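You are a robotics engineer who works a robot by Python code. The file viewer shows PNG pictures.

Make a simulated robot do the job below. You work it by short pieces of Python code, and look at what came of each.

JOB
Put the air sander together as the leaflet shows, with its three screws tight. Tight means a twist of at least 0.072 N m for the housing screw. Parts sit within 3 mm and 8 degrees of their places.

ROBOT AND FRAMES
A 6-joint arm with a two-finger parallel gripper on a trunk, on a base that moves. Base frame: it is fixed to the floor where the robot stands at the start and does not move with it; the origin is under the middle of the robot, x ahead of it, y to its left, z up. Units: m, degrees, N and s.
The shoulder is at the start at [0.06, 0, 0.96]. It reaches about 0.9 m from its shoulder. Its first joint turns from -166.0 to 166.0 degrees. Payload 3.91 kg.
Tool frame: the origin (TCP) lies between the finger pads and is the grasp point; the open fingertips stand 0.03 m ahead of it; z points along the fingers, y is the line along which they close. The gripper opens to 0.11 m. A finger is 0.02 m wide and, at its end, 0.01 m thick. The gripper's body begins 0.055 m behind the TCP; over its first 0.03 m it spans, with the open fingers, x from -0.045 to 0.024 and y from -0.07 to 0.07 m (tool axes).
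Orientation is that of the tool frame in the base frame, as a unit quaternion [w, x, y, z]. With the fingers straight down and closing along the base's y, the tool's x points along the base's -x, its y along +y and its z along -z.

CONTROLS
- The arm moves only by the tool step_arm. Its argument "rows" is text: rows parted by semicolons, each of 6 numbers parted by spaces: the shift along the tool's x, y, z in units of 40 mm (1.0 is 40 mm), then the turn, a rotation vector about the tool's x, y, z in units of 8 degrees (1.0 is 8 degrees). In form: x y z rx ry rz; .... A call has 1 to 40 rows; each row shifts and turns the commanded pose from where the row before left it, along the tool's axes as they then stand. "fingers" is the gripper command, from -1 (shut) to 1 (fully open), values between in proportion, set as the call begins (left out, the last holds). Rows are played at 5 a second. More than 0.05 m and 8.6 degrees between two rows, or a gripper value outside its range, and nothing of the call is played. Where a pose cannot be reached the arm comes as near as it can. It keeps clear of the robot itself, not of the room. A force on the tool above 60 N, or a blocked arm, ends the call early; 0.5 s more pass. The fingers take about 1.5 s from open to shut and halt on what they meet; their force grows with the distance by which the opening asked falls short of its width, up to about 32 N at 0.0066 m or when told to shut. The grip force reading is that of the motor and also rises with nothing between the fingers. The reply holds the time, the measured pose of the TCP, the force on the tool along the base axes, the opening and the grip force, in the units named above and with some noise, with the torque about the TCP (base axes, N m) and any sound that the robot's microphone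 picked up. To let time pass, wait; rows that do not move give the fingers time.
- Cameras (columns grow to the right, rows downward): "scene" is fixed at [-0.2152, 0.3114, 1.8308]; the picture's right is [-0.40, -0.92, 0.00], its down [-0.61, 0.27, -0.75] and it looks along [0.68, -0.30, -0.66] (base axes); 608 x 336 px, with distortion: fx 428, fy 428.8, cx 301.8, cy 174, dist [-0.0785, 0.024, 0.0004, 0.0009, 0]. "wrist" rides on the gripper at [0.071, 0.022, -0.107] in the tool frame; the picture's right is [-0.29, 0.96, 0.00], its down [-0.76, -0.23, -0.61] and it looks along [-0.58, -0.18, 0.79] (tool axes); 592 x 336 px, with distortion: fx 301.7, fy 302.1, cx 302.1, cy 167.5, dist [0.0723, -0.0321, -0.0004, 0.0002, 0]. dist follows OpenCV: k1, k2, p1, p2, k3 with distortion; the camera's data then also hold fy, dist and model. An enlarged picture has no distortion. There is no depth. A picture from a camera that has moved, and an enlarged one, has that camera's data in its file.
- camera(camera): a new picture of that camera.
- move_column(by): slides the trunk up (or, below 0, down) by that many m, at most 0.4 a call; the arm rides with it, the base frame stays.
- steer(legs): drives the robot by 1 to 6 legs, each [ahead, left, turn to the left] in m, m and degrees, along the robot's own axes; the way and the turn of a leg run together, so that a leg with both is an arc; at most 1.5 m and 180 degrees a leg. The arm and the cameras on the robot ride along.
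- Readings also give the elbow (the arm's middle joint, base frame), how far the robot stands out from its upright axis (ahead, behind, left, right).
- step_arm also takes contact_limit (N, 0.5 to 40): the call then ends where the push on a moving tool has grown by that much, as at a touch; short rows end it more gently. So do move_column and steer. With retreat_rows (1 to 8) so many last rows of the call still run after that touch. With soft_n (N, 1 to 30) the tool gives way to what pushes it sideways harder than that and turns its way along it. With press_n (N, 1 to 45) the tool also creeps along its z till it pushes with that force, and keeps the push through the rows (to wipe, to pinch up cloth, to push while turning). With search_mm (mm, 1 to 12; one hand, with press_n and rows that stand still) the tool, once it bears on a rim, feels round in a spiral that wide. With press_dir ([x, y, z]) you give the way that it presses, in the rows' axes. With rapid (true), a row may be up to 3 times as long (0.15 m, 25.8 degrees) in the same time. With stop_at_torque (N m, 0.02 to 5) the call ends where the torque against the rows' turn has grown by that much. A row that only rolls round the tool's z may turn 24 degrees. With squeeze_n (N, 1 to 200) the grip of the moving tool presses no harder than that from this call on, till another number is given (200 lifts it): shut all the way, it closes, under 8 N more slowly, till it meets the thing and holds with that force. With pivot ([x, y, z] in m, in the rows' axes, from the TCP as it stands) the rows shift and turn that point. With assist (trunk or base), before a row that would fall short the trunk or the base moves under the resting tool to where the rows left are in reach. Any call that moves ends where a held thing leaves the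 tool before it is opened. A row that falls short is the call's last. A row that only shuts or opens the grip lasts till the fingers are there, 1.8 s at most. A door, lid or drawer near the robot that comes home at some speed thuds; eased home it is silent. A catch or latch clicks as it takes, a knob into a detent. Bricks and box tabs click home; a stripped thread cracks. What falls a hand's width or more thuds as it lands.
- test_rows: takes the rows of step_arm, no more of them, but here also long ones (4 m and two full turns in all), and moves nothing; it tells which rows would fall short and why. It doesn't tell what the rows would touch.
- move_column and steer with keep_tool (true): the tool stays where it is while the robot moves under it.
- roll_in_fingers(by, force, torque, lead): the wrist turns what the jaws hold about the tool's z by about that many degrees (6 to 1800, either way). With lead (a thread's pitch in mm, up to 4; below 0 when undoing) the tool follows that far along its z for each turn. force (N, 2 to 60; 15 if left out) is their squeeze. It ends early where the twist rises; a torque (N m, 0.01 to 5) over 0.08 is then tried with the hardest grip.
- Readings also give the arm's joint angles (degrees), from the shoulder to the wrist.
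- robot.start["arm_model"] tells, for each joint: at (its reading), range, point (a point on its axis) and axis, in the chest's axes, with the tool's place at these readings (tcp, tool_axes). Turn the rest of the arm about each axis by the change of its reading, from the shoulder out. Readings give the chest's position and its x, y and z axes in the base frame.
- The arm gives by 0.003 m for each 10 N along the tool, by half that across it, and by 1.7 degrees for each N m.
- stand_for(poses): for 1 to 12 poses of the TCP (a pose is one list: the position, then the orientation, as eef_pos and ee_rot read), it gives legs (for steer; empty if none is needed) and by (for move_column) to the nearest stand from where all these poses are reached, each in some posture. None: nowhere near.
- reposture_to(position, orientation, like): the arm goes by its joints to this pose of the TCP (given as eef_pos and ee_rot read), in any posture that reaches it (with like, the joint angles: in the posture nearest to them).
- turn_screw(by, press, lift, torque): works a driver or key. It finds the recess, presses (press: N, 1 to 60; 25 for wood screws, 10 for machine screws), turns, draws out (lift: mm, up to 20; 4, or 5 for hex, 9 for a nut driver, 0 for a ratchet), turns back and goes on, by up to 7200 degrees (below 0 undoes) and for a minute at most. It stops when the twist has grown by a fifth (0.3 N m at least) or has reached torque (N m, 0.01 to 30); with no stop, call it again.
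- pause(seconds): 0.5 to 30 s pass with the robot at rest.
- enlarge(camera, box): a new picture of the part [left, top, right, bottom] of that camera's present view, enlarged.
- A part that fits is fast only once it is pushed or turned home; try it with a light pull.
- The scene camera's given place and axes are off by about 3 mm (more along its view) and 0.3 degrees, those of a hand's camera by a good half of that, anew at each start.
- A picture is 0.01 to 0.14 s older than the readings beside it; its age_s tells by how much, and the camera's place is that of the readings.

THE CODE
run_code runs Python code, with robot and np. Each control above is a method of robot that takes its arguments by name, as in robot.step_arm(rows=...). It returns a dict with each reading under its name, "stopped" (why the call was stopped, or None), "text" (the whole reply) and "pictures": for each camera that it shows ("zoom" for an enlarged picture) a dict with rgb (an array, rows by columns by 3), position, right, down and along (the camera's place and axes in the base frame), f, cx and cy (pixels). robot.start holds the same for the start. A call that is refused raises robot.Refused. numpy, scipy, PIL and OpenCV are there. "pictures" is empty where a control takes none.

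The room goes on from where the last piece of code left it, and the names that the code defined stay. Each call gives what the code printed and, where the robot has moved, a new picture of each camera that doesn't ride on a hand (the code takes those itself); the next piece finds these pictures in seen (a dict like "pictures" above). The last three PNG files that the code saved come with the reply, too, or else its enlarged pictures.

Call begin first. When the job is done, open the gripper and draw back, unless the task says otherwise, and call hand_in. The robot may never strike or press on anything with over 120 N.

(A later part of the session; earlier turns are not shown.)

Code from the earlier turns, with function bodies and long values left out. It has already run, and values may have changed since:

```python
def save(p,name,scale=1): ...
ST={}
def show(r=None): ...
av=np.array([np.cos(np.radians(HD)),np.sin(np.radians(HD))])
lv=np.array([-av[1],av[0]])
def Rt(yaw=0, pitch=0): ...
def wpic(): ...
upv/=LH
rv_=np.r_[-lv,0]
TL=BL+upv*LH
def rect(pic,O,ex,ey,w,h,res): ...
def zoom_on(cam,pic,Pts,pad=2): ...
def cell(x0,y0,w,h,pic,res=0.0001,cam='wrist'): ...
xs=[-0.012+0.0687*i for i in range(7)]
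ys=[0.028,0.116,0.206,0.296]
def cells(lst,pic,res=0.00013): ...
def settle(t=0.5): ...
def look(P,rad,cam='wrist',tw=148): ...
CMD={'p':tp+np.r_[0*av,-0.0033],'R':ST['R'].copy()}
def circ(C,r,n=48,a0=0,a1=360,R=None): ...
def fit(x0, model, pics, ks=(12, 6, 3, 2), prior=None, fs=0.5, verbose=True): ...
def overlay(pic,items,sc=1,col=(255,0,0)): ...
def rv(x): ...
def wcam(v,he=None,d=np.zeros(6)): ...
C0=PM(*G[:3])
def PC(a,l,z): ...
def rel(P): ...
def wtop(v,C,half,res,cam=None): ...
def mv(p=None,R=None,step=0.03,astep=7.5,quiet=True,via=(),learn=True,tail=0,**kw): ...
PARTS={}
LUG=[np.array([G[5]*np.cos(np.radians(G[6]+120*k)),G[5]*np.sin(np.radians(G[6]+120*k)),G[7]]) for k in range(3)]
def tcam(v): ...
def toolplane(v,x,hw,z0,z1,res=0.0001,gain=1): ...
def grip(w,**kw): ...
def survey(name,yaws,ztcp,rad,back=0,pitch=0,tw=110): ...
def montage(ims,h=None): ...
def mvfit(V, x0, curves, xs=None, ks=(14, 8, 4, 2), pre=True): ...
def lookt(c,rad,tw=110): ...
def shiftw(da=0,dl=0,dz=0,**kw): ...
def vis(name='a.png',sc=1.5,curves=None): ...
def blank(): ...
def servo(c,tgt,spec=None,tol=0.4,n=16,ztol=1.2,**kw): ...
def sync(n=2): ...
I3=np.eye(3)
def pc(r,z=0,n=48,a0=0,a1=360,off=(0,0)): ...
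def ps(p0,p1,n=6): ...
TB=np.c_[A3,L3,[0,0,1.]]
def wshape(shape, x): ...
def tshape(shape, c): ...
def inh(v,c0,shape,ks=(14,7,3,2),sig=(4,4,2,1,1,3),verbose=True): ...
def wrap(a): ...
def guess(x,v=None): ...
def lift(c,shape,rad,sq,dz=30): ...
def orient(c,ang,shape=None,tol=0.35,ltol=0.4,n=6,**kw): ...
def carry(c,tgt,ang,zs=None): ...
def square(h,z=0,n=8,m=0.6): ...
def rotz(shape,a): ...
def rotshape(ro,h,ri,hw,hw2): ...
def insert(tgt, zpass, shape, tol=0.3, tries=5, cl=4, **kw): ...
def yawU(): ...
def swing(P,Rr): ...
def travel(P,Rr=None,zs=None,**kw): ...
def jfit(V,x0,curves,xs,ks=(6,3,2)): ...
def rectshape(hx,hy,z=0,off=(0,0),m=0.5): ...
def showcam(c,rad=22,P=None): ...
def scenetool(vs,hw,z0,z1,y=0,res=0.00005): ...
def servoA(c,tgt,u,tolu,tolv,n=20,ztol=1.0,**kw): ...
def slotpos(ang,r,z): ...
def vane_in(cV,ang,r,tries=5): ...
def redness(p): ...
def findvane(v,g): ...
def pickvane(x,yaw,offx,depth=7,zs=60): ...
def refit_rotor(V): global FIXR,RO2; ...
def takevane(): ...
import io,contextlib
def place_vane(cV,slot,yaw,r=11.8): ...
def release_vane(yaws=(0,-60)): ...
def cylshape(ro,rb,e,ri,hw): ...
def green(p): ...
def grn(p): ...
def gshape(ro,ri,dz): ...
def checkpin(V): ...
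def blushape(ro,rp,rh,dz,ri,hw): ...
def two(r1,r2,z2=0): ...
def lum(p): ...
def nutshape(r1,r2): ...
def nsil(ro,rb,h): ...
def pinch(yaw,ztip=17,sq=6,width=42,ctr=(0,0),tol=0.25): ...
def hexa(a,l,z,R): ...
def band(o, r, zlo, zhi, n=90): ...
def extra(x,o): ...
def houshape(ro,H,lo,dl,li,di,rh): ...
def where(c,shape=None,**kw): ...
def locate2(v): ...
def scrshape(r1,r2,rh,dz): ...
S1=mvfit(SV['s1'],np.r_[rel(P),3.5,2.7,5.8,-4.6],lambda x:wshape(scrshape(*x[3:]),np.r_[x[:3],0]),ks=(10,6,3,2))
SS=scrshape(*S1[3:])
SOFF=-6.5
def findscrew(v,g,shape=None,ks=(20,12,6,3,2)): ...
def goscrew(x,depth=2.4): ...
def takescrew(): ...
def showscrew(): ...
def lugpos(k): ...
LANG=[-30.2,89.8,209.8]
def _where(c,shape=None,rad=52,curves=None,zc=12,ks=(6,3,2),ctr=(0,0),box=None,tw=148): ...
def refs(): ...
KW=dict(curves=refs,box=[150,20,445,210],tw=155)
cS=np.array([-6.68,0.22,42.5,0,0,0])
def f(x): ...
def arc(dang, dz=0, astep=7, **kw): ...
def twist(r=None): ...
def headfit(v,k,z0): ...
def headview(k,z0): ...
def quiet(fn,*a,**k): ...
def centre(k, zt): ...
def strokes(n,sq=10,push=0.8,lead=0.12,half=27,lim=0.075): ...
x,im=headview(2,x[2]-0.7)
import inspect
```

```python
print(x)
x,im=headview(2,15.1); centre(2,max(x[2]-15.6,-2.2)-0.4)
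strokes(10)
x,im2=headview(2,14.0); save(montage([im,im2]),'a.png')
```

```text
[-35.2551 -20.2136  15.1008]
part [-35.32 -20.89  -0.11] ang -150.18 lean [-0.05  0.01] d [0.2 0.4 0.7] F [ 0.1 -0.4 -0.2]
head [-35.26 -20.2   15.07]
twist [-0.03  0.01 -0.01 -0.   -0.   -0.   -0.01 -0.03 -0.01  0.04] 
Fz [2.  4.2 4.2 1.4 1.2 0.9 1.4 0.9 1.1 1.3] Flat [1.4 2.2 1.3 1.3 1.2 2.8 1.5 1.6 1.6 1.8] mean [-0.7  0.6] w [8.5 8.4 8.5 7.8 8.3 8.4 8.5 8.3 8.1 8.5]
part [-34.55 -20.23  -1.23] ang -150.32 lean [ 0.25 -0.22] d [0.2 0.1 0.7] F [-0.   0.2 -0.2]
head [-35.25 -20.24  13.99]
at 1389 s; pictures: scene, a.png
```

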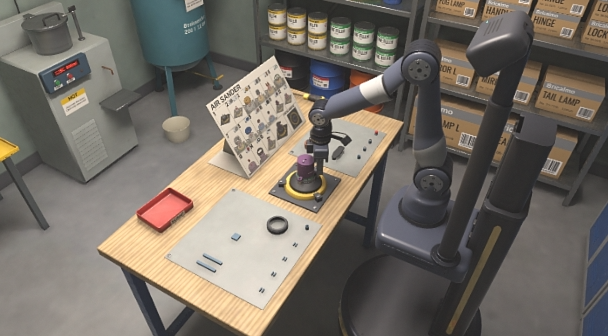

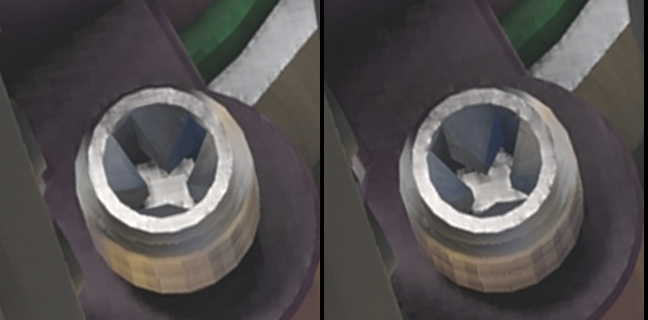

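```python
from PIL import Image
r=robot.enlarge(camera='scene',box=[205,55,305,180]); im=r['pictures']['zoom']['rgb']; print(im.shape); Image.fromarray(im).save('a.png')
r=robot.enlarge(camera='scene',box=[290,110,390,180]); im=r['pictures']['zoom']['rgb']; Image.fromarray(im).save('b.png')
import os; print([f for f in os.listdir('.') if f.endswith('.png')])
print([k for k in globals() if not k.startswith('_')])
```

```text
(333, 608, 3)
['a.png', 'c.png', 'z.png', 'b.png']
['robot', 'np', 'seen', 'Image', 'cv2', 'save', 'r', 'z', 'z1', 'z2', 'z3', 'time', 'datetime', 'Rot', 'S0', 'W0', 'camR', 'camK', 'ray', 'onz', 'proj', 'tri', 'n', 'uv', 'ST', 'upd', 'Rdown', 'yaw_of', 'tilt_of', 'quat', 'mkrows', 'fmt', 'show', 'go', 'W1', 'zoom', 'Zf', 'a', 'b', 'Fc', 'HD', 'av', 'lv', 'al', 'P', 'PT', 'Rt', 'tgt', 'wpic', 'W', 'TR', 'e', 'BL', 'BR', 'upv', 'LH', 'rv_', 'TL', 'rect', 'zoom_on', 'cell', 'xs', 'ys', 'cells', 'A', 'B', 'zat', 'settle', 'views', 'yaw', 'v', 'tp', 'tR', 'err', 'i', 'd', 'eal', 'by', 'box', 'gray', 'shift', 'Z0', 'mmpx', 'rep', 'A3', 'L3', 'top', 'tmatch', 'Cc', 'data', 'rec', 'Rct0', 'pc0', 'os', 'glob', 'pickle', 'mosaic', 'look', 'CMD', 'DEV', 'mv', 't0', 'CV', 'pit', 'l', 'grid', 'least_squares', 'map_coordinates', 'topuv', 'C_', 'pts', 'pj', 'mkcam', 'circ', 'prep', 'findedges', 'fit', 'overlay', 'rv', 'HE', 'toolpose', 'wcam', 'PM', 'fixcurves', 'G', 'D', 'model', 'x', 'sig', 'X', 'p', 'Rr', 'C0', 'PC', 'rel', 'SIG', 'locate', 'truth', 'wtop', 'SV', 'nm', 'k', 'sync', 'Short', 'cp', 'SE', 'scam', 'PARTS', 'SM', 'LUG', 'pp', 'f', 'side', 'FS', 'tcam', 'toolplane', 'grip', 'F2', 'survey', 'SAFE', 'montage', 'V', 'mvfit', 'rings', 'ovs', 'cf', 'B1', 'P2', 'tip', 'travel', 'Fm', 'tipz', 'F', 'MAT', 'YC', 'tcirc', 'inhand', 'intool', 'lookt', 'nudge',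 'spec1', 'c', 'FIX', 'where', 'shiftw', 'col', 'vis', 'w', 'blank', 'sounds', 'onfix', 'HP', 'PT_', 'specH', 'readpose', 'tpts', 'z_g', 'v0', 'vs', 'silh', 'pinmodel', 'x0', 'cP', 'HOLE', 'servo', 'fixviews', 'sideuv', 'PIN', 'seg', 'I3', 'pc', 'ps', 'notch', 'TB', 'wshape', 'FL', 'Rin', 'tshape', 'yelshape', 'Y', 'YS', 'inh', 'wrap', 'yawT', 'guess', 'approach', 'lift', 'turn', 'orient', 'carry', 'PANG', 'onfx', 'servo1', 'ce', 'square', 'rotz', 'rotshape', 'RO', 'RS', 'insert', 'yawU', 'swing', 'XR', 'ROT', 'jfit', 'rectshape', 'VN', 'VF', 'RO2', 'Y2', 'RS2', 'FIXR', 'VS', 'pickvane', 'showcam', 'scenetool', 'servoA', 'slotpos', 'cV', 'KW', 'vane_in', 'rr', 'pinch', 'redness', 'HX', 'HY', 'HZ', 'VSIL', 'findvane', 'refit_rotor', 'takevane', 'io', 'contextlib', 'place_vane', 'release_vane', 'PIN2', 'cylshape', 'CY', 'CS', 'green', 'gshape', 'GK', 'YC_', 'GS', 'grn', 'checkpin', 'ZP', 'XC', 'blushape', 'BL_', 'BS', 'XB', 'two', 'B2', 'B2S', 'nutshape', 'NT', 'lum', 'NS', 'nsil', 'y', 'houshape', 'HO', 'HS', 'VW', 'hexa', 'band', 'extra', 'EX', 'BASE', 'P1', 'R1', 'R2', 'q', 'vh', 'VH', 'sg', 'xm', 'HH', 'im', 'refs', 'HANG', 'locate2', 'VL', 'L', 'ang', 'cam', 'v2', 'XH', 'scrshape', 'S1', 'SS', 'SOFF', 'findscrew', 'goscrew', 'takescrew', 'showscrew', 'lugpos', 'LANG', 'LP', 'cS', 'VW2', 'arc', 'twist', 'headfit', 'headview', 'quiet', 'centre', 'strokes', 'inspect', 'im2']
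at 1389 s; pictures: a.png, b.png
```

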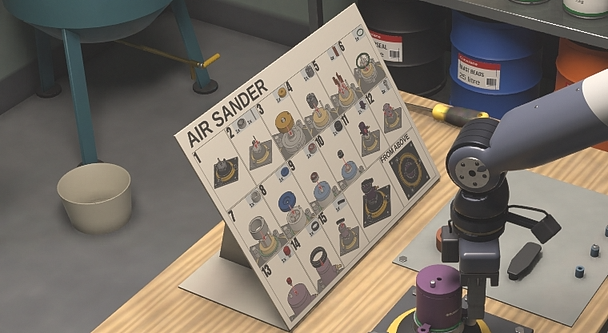

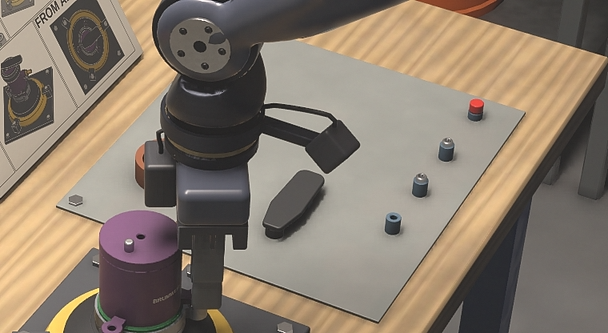

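```python
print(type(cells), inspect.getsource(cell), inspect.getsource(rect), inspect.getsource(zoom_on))
try:
    print({k:np.shape(v) for k,v in cells.items()})
except Exception as e: print(e, len(cells))
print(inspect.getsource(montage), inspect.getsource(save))
blank()
```

```text
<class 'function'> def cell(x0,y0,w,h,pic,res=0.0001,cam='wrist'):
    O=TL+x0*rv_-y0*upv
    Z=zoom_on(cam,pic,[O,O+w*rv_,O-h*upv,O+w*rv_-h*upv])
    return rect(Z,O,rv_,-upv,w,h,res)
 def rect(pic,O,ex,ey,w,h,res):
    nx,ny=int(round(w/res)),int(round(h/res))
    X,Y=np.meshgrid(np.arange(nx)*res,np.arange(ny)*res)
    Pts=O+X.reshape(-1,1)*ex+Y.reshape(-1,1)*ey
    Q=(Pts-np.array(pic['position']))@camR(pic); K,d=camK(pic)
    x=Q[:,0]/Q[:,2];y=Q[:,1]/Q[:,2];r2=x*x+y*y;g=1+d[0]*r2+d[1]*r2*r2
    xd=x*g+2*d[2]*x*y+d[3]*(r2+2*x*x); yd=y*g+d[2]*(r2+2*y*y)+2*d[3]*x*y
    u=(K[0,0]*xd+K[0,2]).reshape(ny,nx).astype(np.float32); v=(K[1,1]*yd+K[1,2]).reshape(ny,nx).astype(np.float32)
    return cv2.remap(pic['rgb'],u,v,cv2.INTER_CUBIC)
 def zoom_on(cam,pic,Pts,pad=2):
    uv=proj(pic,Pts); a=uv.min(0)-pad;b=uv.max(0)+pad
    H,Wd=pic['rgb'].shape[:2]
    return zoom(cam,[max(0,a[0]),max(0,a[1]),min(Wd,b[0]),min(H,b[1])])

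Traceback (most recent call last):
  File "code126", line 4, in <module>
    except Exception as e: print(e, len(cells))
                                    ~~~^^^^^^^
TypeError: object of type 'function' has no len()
at 1389 s; pictures: none, as the robot has not moved
```

```python
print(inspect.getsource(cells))
centre(2,max(x[2]-15.6,-2.2)-0.2)
strokes(6,push=0.5)
x,im2=headview(2,13.4); save(montage([im,im2]),'a.png'); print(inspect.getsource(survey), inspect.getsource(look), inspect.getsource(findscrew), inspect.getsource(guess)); print(PARTS)
```

```text
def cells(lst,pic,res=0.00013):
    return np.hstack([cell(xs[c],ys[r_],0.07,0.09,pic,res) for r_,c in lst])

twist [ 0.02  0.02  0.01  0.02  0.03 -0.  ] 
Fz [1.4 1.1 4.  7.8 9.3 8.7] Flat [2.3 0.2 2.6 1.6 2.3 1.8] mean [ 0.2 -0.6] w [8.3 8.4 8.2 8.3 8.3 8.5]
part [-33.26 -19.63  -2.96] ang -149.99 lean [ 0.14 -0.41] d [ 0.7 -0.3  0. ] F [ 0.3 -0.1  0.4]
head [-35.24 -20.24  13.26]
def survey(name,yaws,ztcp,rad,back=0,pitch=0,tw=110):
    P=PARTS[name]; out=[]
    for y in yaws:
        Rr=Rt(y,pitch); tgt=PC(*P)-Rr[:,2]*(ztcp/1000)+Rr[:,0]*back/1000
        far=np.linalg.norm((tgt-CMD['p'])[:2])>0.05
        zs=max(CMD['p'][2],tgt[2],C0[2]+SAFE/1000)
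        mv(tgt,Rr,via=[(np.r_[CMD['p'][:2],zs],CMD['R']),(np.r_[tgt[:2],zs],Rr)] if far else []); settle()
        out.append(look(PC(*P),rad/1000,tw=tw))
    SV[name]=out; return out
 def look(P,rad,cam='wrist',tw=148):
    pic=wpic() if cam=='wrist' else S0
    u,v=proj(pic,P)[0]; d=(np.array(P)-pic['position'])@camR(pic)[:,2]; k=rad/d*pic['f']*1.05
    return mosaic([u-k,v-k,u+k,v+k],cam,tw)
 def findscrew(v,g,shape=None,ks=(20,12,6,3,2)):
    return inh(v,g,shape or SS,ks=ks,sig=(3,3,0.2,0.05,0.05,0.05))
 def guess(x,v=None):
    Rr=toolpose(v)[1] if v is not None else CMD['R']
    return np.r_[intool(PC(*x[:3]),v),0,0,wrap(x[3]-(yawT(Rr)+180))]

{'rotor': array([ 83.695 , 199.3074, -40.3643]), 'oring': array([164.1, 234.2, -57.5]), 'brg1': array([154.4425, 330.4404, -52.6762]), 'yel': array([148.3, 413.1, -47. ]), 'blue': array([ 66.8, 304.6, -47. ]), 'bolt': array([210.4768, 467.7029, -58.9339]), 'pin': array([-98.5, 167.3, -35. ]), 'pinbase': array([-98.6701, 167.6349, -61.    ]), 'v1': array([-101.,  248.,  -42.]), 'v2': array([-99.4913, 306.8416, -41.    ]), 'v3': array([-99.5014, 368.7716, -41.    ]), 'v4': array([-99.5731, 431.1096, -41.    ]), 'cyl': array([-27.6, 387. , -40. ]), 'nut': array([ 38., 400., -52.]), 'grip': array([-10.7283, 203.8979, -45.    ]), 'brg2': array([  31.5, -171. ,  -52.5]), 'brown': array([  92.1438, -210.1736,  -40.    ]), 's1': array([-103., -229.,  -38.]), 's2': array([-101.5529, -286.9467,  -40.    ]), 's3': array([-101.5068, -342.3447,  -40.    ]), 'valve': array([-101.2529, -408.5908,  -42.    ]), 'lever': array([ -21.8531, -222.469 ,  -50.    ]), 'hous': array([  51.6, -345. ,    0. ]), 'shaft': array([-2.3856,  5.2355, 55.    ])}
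at 1431 s; pictures: scene, a.png
```

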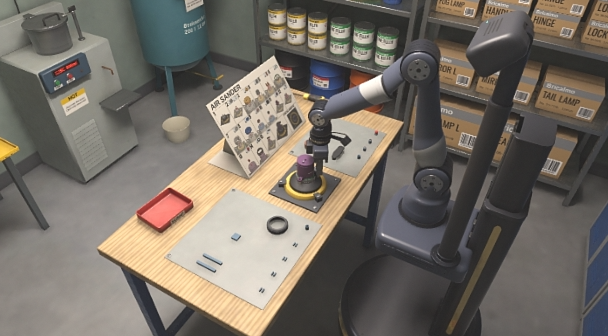

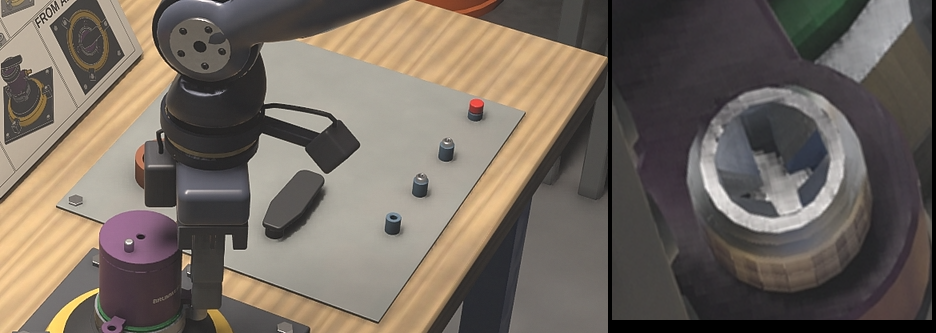

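```python
shiftw(0,0,20); mv(np.r_[CMD['p'][:2],C0[2]+0.15]); 
print(rel(TL),rel(TL+xs[5]*rv_-ys[1]*upv),xs,ys)
swing(PC(20,-230,170),Rt(0,35)); settle(); pic=wpic(); save(pic['rgb'],'a.png'); show()
```

```text
[346.6716  49.9637 200.3244] [ 293.6738 -281.5363   97.1389] [-0.012, 0.0567, 0.12539999999999998, 0.1941, 0.2628, 0.33149999999999996, 0.4002] [0.028, 0.116, 0.206, 0.296]
p [ 0.9358 -0.3179  1.0291] yaw 37.06 tilt [29.51 22.67] F [0.6, 0.6, -0.6] M [0.01, 0.01, -0.01] w 0.0182 gf 0.1 stop None
at 1436 s; pictures: scene, a.png
```

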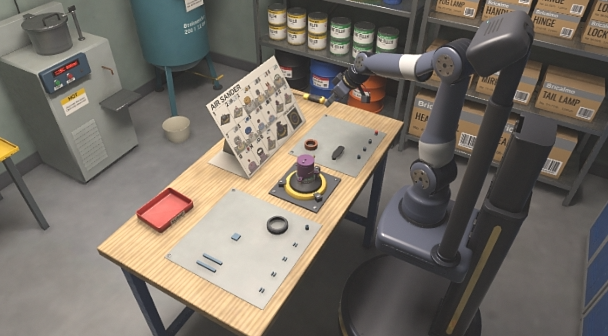

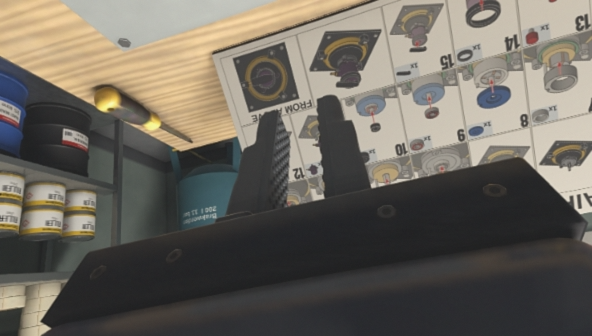

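```python
mv(PC(20,-200,200),Rt(0,55)); settle(); pic=wpic(); save(pic['rgb'],'a.png')
save(cells([(1,4),(1,5)],pic,0.00012),'b.png')
save(cells([(2,0),(2,1),(2,2)],pic,0.00016),'c.png')
```

```text
Traceback (most recent call last):
  File "code11", line 8, in cells
    return np.hstack([cell(xs[c],ys[r_],0.07,0.09,pic,res) for r_,c in lst])
                      ~~~~^^^^^^^^^^^^^^^^^^^^^^^^^^^^^^^^
  File "code11", line 4, in cell
    Z=zoom_on(cam,pic,[O,O+w*rv_,O-h*upv,O+w*rv_-h*upv])
  File "code10", line 18, in zoom_on
    return zoom(cam,[max(0,a[0]),max(0,a[1]),min(Wd,b[0]),min(H,b[1])])
  File "code7", line 3, in zoom
    return robot.enlarge(camera=cam,box=[int(round(b)) for b in box])['pictures']['zoom']
           ~~~~~~~~~~~~~^^^^^^^^^^^^^^^^^^^^^^^^^^^^^^^^^^^^^^^^^^^^^
Refused: -65 is not a number from 0 to 336
at 1437 s; pictures: scene, a.png, b.png
```

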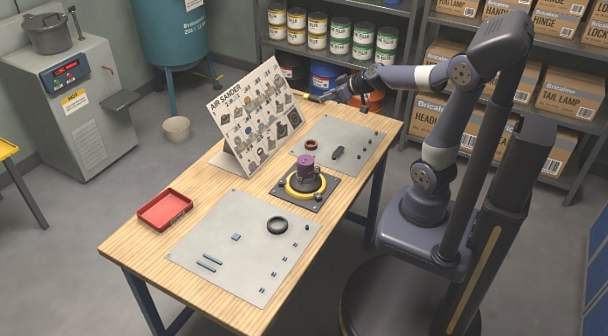

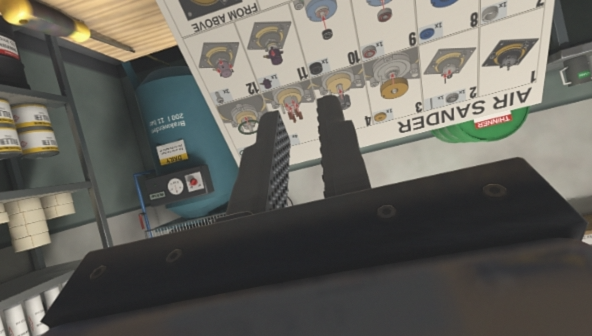

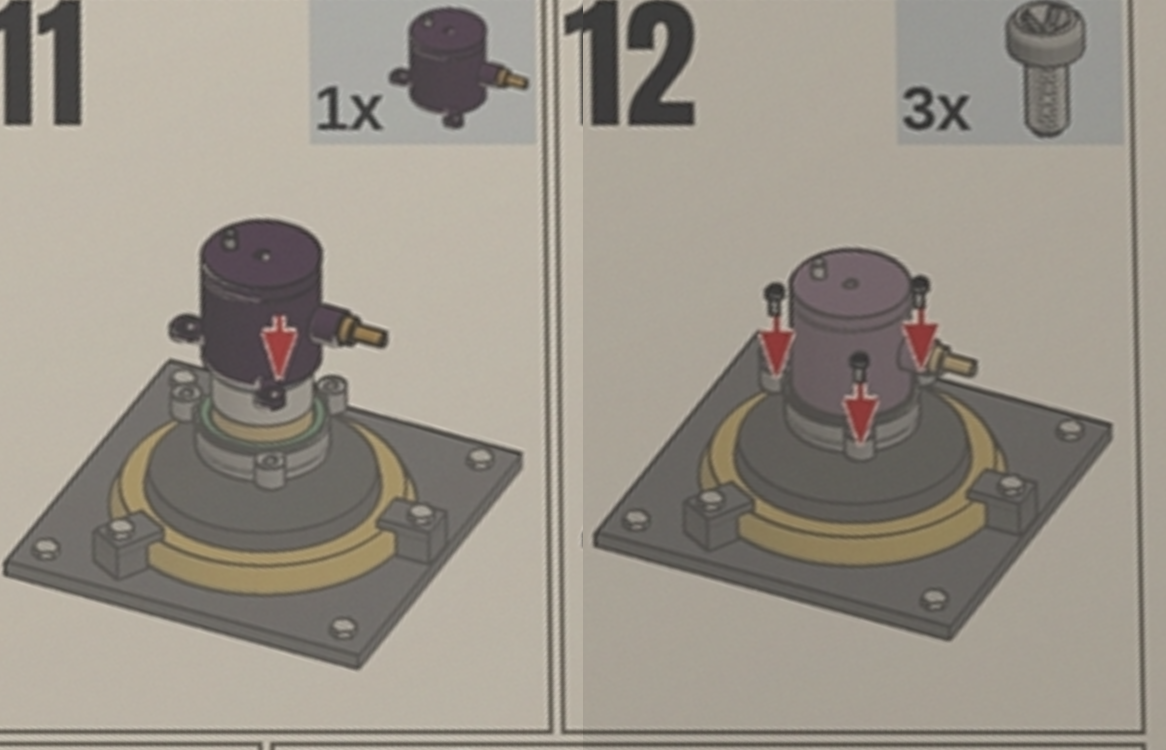

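```python
mv(PC(60,-130,130),Rt(0,38)); settle(); pic=wpic(); save(pic['rgb'],'a.png')
save(cells([(2,0),(2,1),(2,2)],pic,0.00015),'b.png')
save(cell(xs[3],ys[2],0.21,0.09,pic,0.00015),'c.png')
```

```text
at 1439 s; pictures: scene, a.png, b.png, c.png
```

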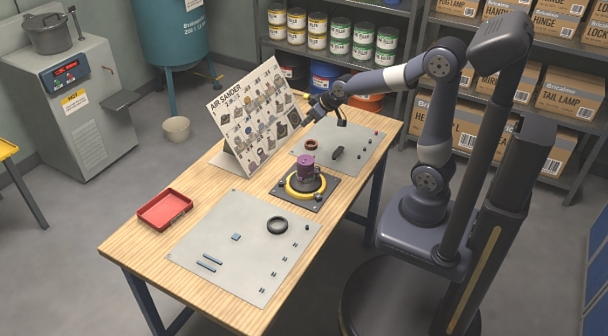

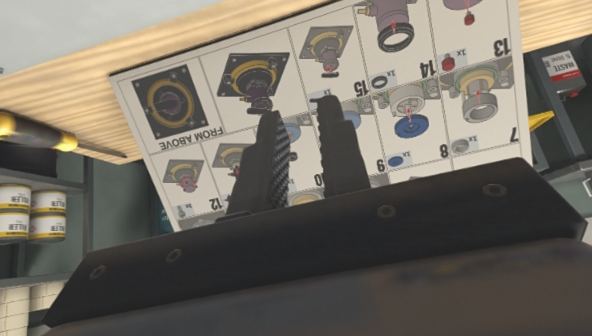

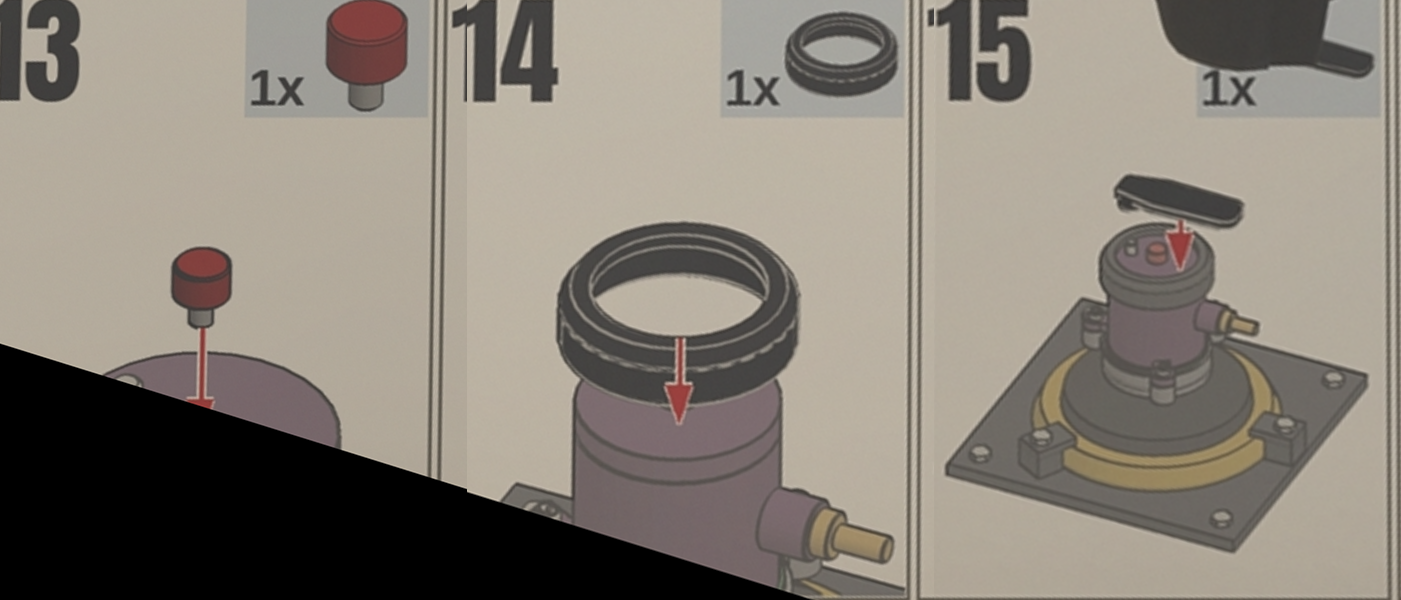

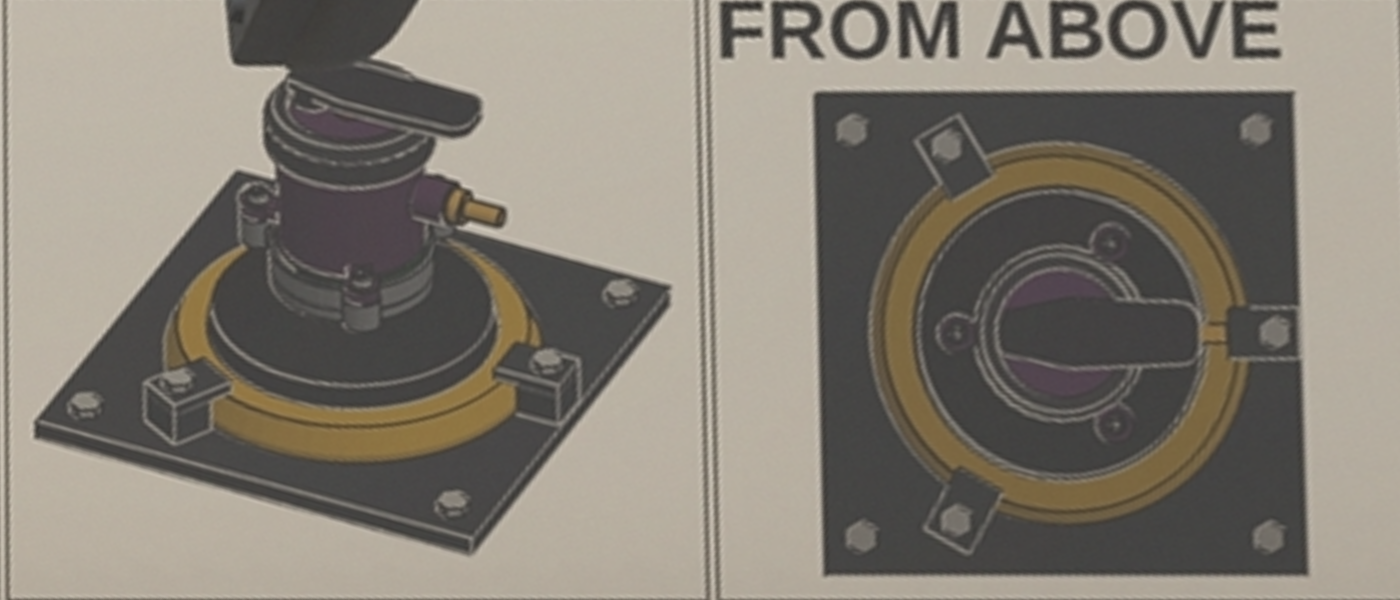

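```python
mv(PC(-20,-230,150),Rt(0,0))
PARTS['s2']=np.array([-100.7,-289.5,-40.2])
print(S1)
V=survey('s2',[-40,0,40],55,16)
save(montage([wtop(v,PC(*PARTS['s2']),0.014,0.0001) for v in V]),'a.png')
```

```text
[-100.641  -234.5919  -40.203     3.5804    2.8246    6.0155   -4.3054]
at 1448 s; pictures: scene, a.png
```

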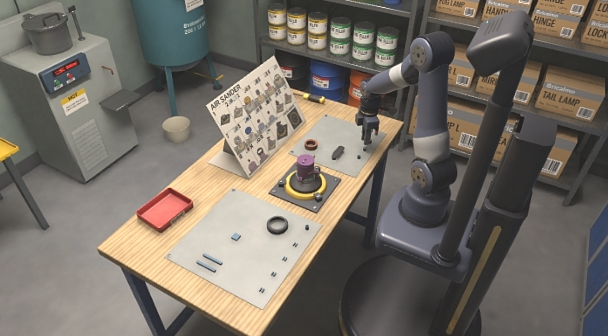

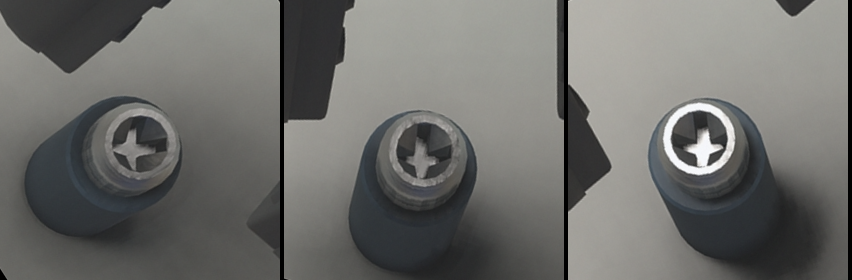

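```python
x2=mvfit(V,[-100.7,-289.5,-40.2],lambda x:wshape(SS,np.r_[x,0]),xs=[3,3,0.3])
c=goscrew([x2[0],x2[1],-40.2])
```

```text
fit n 183 of 264 med 0.15 inl 0.97
[-101.08 -289.23  -40.23] view shifts [[-0.2, 0.2, 0.0], [0.2, 0.6, 0.3], [0.0, -0.8, -0.2]]
fit n 56 of 88 med 0.20 inl 0.96
[ -6.17  -1.32  39.55   0.    -0.   179.74]
fit n 48 of 88 med 0.26 inl 0.98
[ -6.79   0.3   27.46   0.    -0.   179.74]
fit n 25 of 88 med 0.56 inl 0.64
[ -6.48   0.21  27.65  -0.     0.   179.74]
fit n 47 of 88 med 0.29 inl 0.98
[ -5.96   0.93  28.09  -0.    -0.   179.74]
fit n 46 of 88 med 0.22 inl 1.00
[ -7.16   0.4   28.49   0.    -0.   179.74]
fit n 50 of 88 med 0.37 inl 0.94
[ -5.7    0.61  27.29  -0.     0.   179.74]
fit n 16 of 88 med 0.43 inl 0.81
[ -6.95  -0.23  28.63   0.     0.   179.74]
fit n 52 of 88 med 0.22 inl 0.92
[ -6.64   0.3   29.1   -0.    -0.   179.74]
fit n 50 of 88 med 0.21 inl 0.94
[ -6.2    0.6   27.71  -0.     0.   179.74]
fit n 45 of 88 med 0.28 inl 0.93
[ -6.76   0.68  27.8   -0.    -0.   179.74]
fit n 42 of 88 med 0.28 inl 0.93
[ -6.8    0.6   28.38  -0.    -0.   179.74]
fit n 50 of 88 med 0.23 inl 0.96
[ -6.47  -0.35  27.71  -0.    -0.   179.74]
fit n 46 of 88 med 0.28 inl 0.89
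[ -6.38   0.23  28.53  -0.    -0.   179.74]
at 1469 s; pictures: scene, b.png, a.png
```

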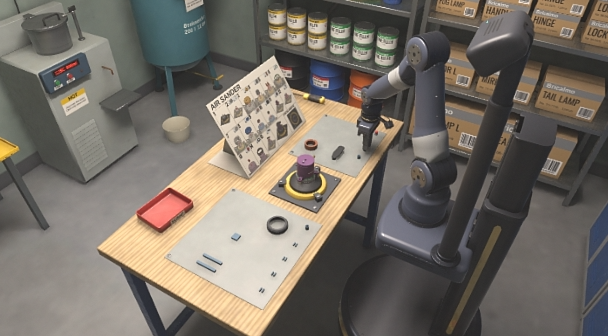

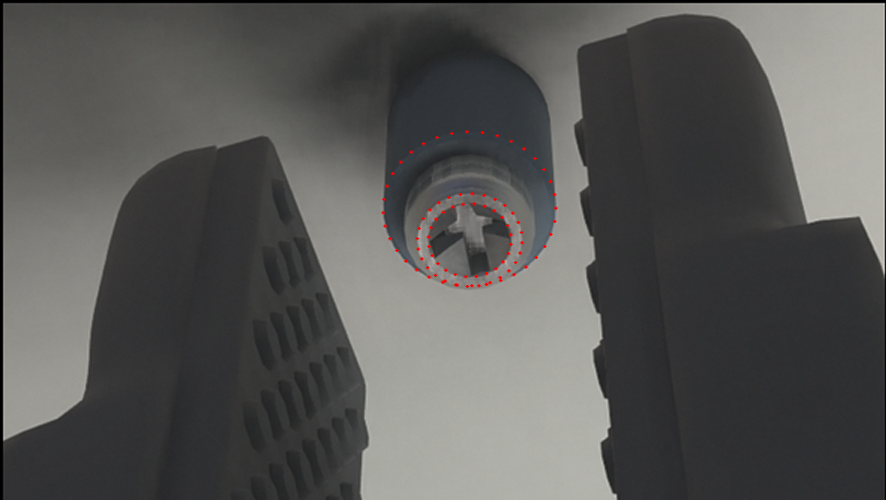

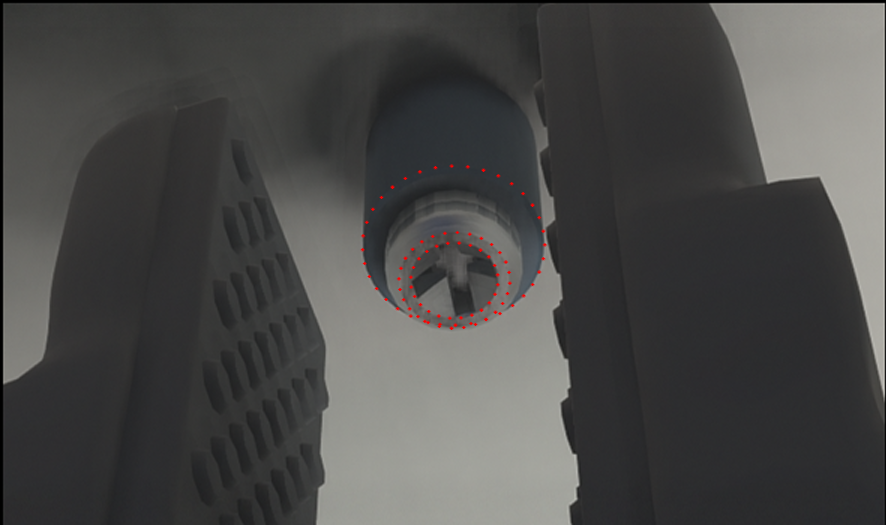

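```python
takescrew(); im,v=showscrew()
```

```text
[-0.28 -0.38  0.02] 0.0091
>> ['stopped: the force on the tool changed by as much as was asked; the commanded pose is now the measured one']
STOP the force on the tool changed by as much as was asked; the commanded pose is now the measured one
-42.06503361863975 [ 0.6  -0.18  1.43] [-106.5164 -289.5889  -43.4973]
[-0.13  0.17  1.14]
p [ 0.8682 -0.443   0.848 ] yaw 37.45 tilt [-0.43 -0.15] F [-1.1, 0.7, 1.3] M [-0.02, -0.01, -0.02] w 0.0077 gf 32.3 stop None
p [ 0.8681 -0.4397  0.8911] yaw 37.45 tilt [-0.29 -0.22] F [0.5, 0.9, 0.1] M [-0.01, 0.02, 0.02] w 0.0077 gf 32.1 stop None
at 1482 s; pictures: scene, a.png
```

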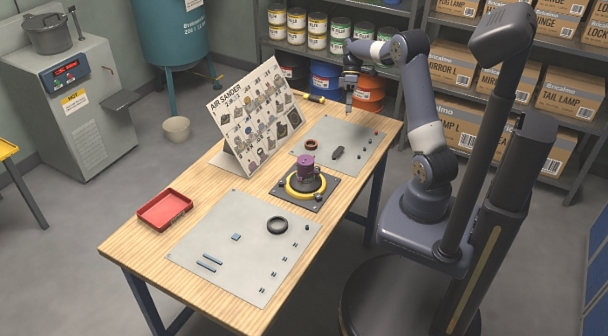

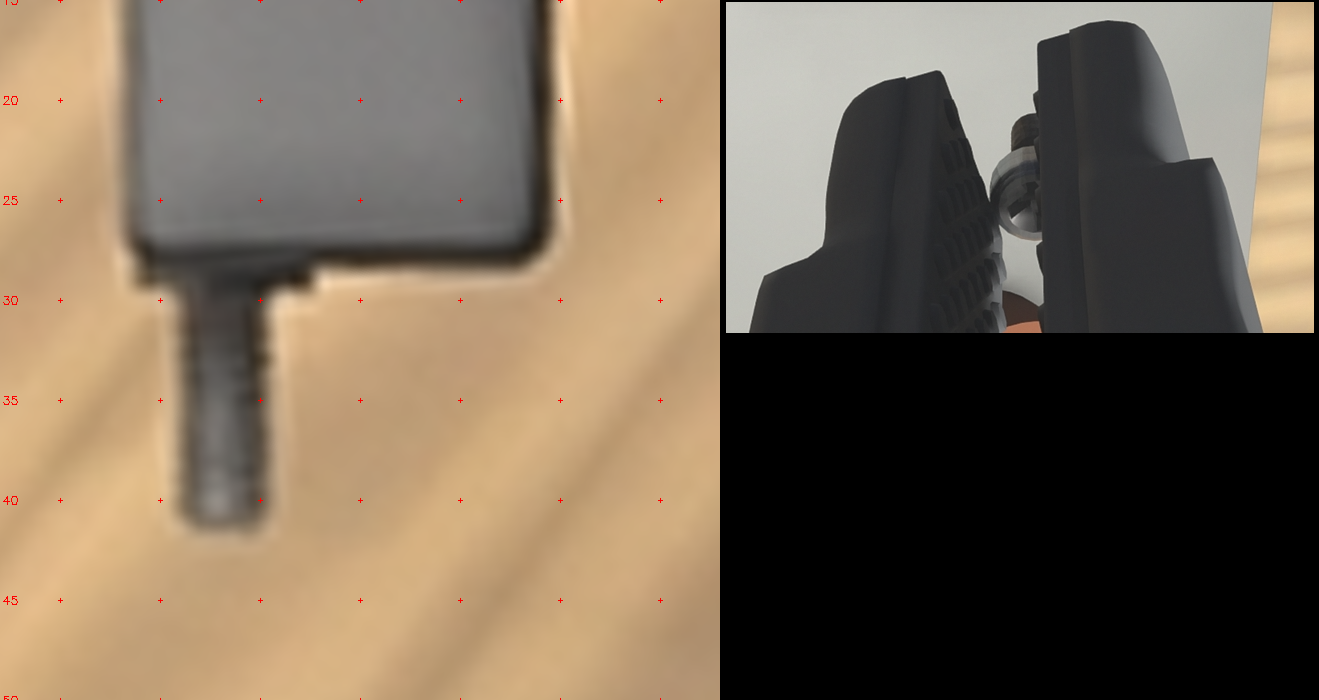

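```python
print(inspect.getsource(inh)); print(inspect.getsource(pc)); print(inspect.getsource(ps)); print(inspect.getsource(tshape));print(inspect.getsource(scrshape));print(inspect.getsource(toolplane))
mv(CMD['p']+[0,0,0.03],Rt(29,0)); settle()
v=lookt([SOFF,0,30],8)
for zt in [26.5]:
    it=[(0,tcam(v) if False else None)]
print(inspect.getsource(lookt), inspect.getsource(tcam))
save(v['rgb'],'a.png')
```

```text
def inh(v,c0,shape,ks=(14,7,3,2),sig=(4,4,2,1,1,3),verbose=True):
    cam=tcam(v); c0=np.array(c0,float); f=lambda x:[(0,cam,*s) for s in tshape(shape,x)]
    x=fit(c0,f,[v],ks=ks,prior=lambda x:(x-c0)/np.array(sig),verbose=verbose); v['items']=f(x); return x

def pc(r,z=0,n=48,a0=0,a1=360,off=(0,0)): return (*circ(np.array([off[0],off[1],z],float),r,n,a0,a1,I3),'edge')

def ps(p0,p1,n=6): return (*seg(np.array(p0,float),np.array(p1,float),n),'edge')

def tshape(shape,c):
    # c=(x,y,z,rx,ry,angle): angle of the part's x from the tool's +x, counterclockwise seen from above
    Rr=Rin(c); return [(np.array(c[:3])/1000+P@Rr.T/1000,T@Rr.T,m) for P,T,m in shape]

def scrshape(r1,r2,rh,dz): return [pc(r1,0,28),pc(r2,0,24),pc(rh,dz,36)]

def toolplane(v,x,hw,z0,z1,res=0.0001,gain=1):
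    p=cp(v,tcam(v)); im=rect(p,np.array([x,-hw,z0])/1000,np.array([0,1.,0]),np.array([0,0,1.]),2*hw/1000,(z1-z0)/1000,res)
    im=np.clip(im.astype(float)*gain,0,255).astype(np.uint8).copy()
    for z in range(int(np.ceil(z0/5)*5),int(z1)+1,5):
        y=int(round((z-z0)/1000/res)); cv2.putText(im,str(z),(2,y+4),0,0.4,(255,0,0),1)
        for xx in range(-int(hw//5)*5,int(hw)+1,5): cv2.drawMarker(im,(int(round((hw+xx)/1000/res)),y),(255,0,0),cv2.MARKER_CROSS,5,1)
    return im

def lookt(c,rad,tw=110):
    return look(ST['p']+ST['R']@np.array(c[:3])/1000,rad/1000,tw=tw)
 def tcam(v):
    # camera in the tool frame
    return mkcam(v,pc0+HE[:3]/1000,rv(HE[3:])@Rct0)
at 1483 s; pictures: scene, a.png
```

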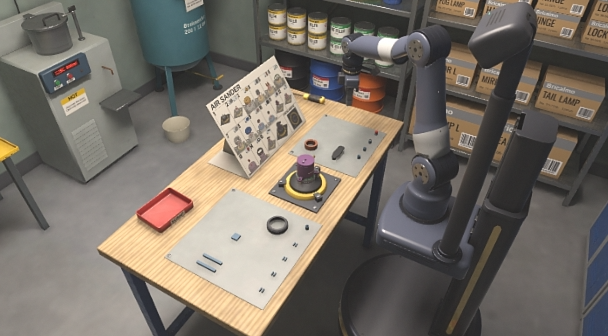

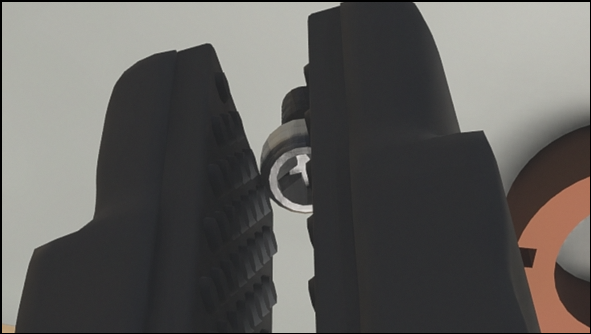

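```python
def screwhand(v,z=26.6):
    cam=tcam(v); v3=v
    sh=[pc(S1[3],0,16,190,330),pc(S1[4],0,14,190,330)]
    best=None
    def arcs(x):
        out=[]
        for r_,dz,a0,a1 in [(S1[3],0,200,350),(S1[4],0,200,350)]:
            P,T=circ(np.array([x[0],x[1],x[2]+dz])/1000,r_/1000,16,a0,a1,I3); out.append((0,cam,P,T,'edge'))
        return out
    x0=np.array([-6.6,0.2,z]); x=fit(x0,arcs,[v],ks=(10,6,3,2),prior=lambda x:(x-x0)/[2,1,0.05])
    it=arcs(x)
    P,T=circ(np.array([x[0],x[1],x[2]+15.7])/1000,0.002,16,0,360,I3); it.append((0,cam,P,T,'edge'))
    return x,it
x,it=screwhand(v); print(x); o=overlay(v,it,4); o=np.array(o); print(o.shape); save(o[250:1000,900:1500],'a.png')
```

```text
fit n 15 of 32 med 0.66 inl 0.80
[-5.8452  0.3809 26.6004]
(1336, 2364, 3)
at 1483 s; pictures: a.png
```

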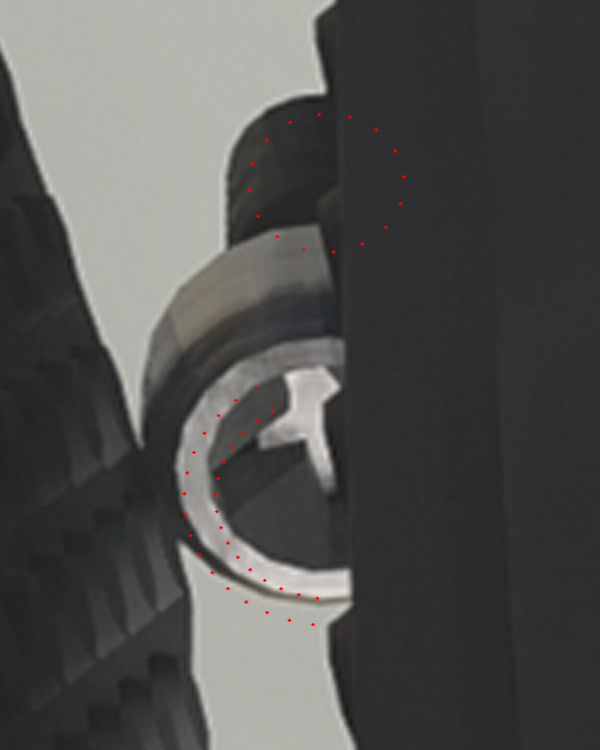

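```python
def screwhand(v,z=26.6,x0=-6.7):
    cam=tcam(v)
    def arcs(x):
        out=[]
        for r_,dz,a0,a1 in [(S1[3],0,185,365),(S1[4],0,185,365)]:
            P,T=circ(np.array([x[0],x[1],x[2]+dz])/1000,r_/1000,16,a0,a1,I3); out.append((0,cam,P,T,'edge'))
        return out
    x0=np.array([x0,0.2,z]); x=fit(x0,arcs,[v],ks=(4,3,2),prior=lambda x:(x-x0)/[2,1,0.05])
    it=arcs(x)
    P,T=circ(np.array([x[0],x[1],x[2]+15.7])/1000,0.002,16,0,360,I3); it.append((0,cam,P,T,'edge'))
    return x,it
x,it=screwhand(v); print(x); o=overlay(v,it,4); o=np.array(o); save(o[250:1000,900:1500],'a.png')
```

```text
fit n 8 of 32 med 0.22 inl 0.88
[-6.9188  0.2334 26.5999]
at 1483 s; pictures: a.png
```

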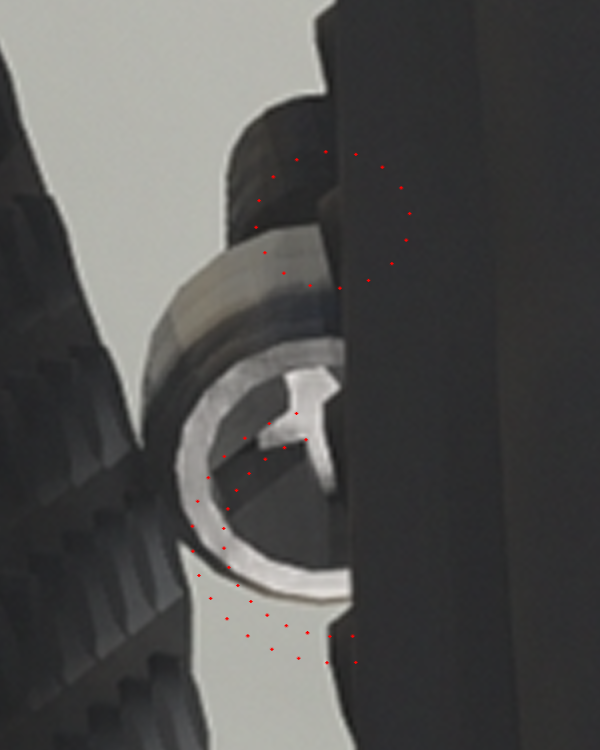

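```python
x,it=screwhand(v,x0=-5.1); print(x); o=overlay(v,it,4); o=np.array(o); save(o[250:1000,900:1500],'a.png')
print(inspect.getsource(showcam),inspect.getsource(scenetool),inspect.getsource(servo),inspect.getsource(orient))
```

```text
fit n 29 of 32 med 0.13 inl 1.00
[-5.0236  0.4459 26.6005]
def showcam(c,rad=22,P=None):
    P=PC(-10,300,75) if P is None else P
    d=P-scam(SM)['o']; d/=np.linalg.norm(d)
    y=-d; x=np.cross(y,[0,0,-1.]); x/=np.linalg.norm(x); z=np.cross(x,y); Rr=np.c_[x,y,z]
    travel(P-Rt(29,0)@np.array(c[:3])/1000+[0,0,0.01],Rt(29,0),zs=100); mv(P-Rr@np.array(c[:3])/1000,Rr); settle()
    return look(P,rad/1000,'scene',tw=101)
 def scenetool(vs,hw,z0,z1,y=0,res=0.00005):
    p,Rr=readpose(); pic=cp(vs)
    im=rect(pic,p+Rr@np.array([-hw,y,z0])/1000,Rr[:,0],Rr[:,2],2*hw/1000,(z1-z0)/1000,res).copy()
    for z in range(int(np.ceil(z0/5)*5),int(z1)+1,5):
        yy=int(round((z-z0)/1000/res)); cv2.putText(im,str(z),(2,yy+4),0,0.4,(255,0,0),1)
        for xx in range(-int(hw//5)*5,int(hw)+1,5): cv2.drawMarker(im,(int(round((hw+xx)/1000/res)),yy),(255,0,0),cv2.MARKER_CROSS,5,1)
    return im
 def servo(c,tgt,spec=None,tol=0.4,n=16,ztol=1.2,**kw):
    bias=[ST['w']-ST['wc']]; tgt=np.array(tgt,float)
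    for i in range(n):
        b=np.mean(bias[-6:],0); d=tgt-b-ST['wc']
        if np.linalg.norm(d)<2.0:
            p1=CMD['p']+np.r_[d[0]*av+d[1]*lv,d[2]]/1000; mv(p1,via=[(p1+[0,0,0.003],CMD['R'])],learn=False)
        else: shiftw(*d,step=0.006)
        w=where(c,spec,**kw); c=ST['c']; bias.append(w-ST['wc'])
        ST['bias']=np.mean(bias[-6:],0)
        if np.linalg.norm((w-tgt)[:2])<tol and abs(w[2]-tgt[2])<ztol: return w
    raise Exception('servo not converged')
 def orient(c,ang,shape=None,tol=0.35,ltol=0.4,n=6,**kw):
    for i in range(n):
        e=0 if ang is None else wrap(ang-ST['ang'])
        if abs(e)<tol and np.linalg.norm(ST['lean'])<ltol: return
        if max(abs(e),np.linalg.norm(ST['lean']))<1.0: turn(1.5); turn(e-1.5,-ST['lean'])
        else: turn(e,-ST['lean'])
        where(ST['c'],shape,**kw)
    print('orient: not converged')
at 1483 s; pictures: a.png
```

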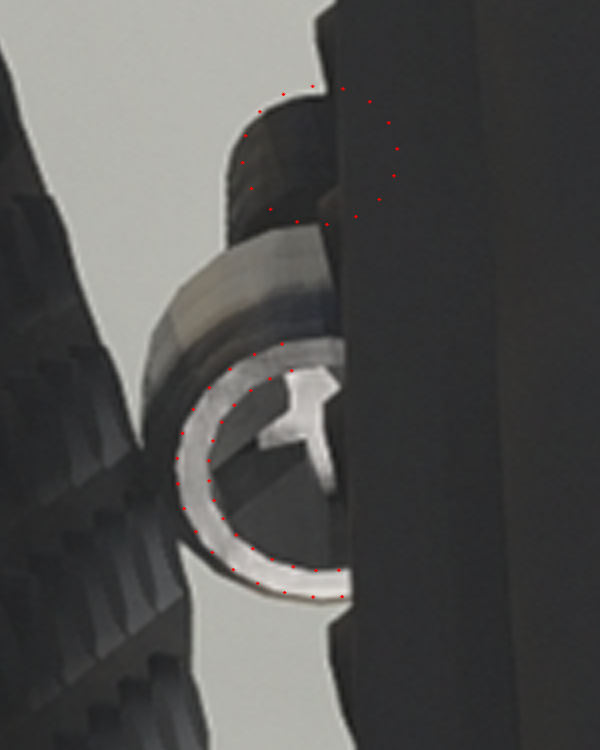

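```python
cS1=cS.copy() if hasattr(cS,'copy') else list(cS)
cS=np.array([-5.5,0.2,43.2,0,0,0]); k=0; LP=lugpos(k); print(LP, LUG)
carry(cS,[*LP,70],LANG[k],zs=130); print(ST['r']['joint angles'])
w=where(cS,**KW); orient(cS,LANG[k],**KW)
save(vis(curves=refs()),'a.png') if False else vis(curves=refs())
```

```text
[ 35.3823 -20.4898] [array([ 35.2242, -20.5007,   3.0624]), array([ 0.1421, 40.7554,  3.0624]), array([-35.3662, -20.2546,   3.0624])]
[-9.9, 26.8, 0.0, 83.6, -0.1, 69.7, -139.9]
part [ 35.48 -19.65  71.02] ang -30.39 lean [0.02 0.22] d [ 0.2 -0.1 -0.1] F [-0.7 -0.4  0.2]
at 1490 s; pictures: scene, a.png
```

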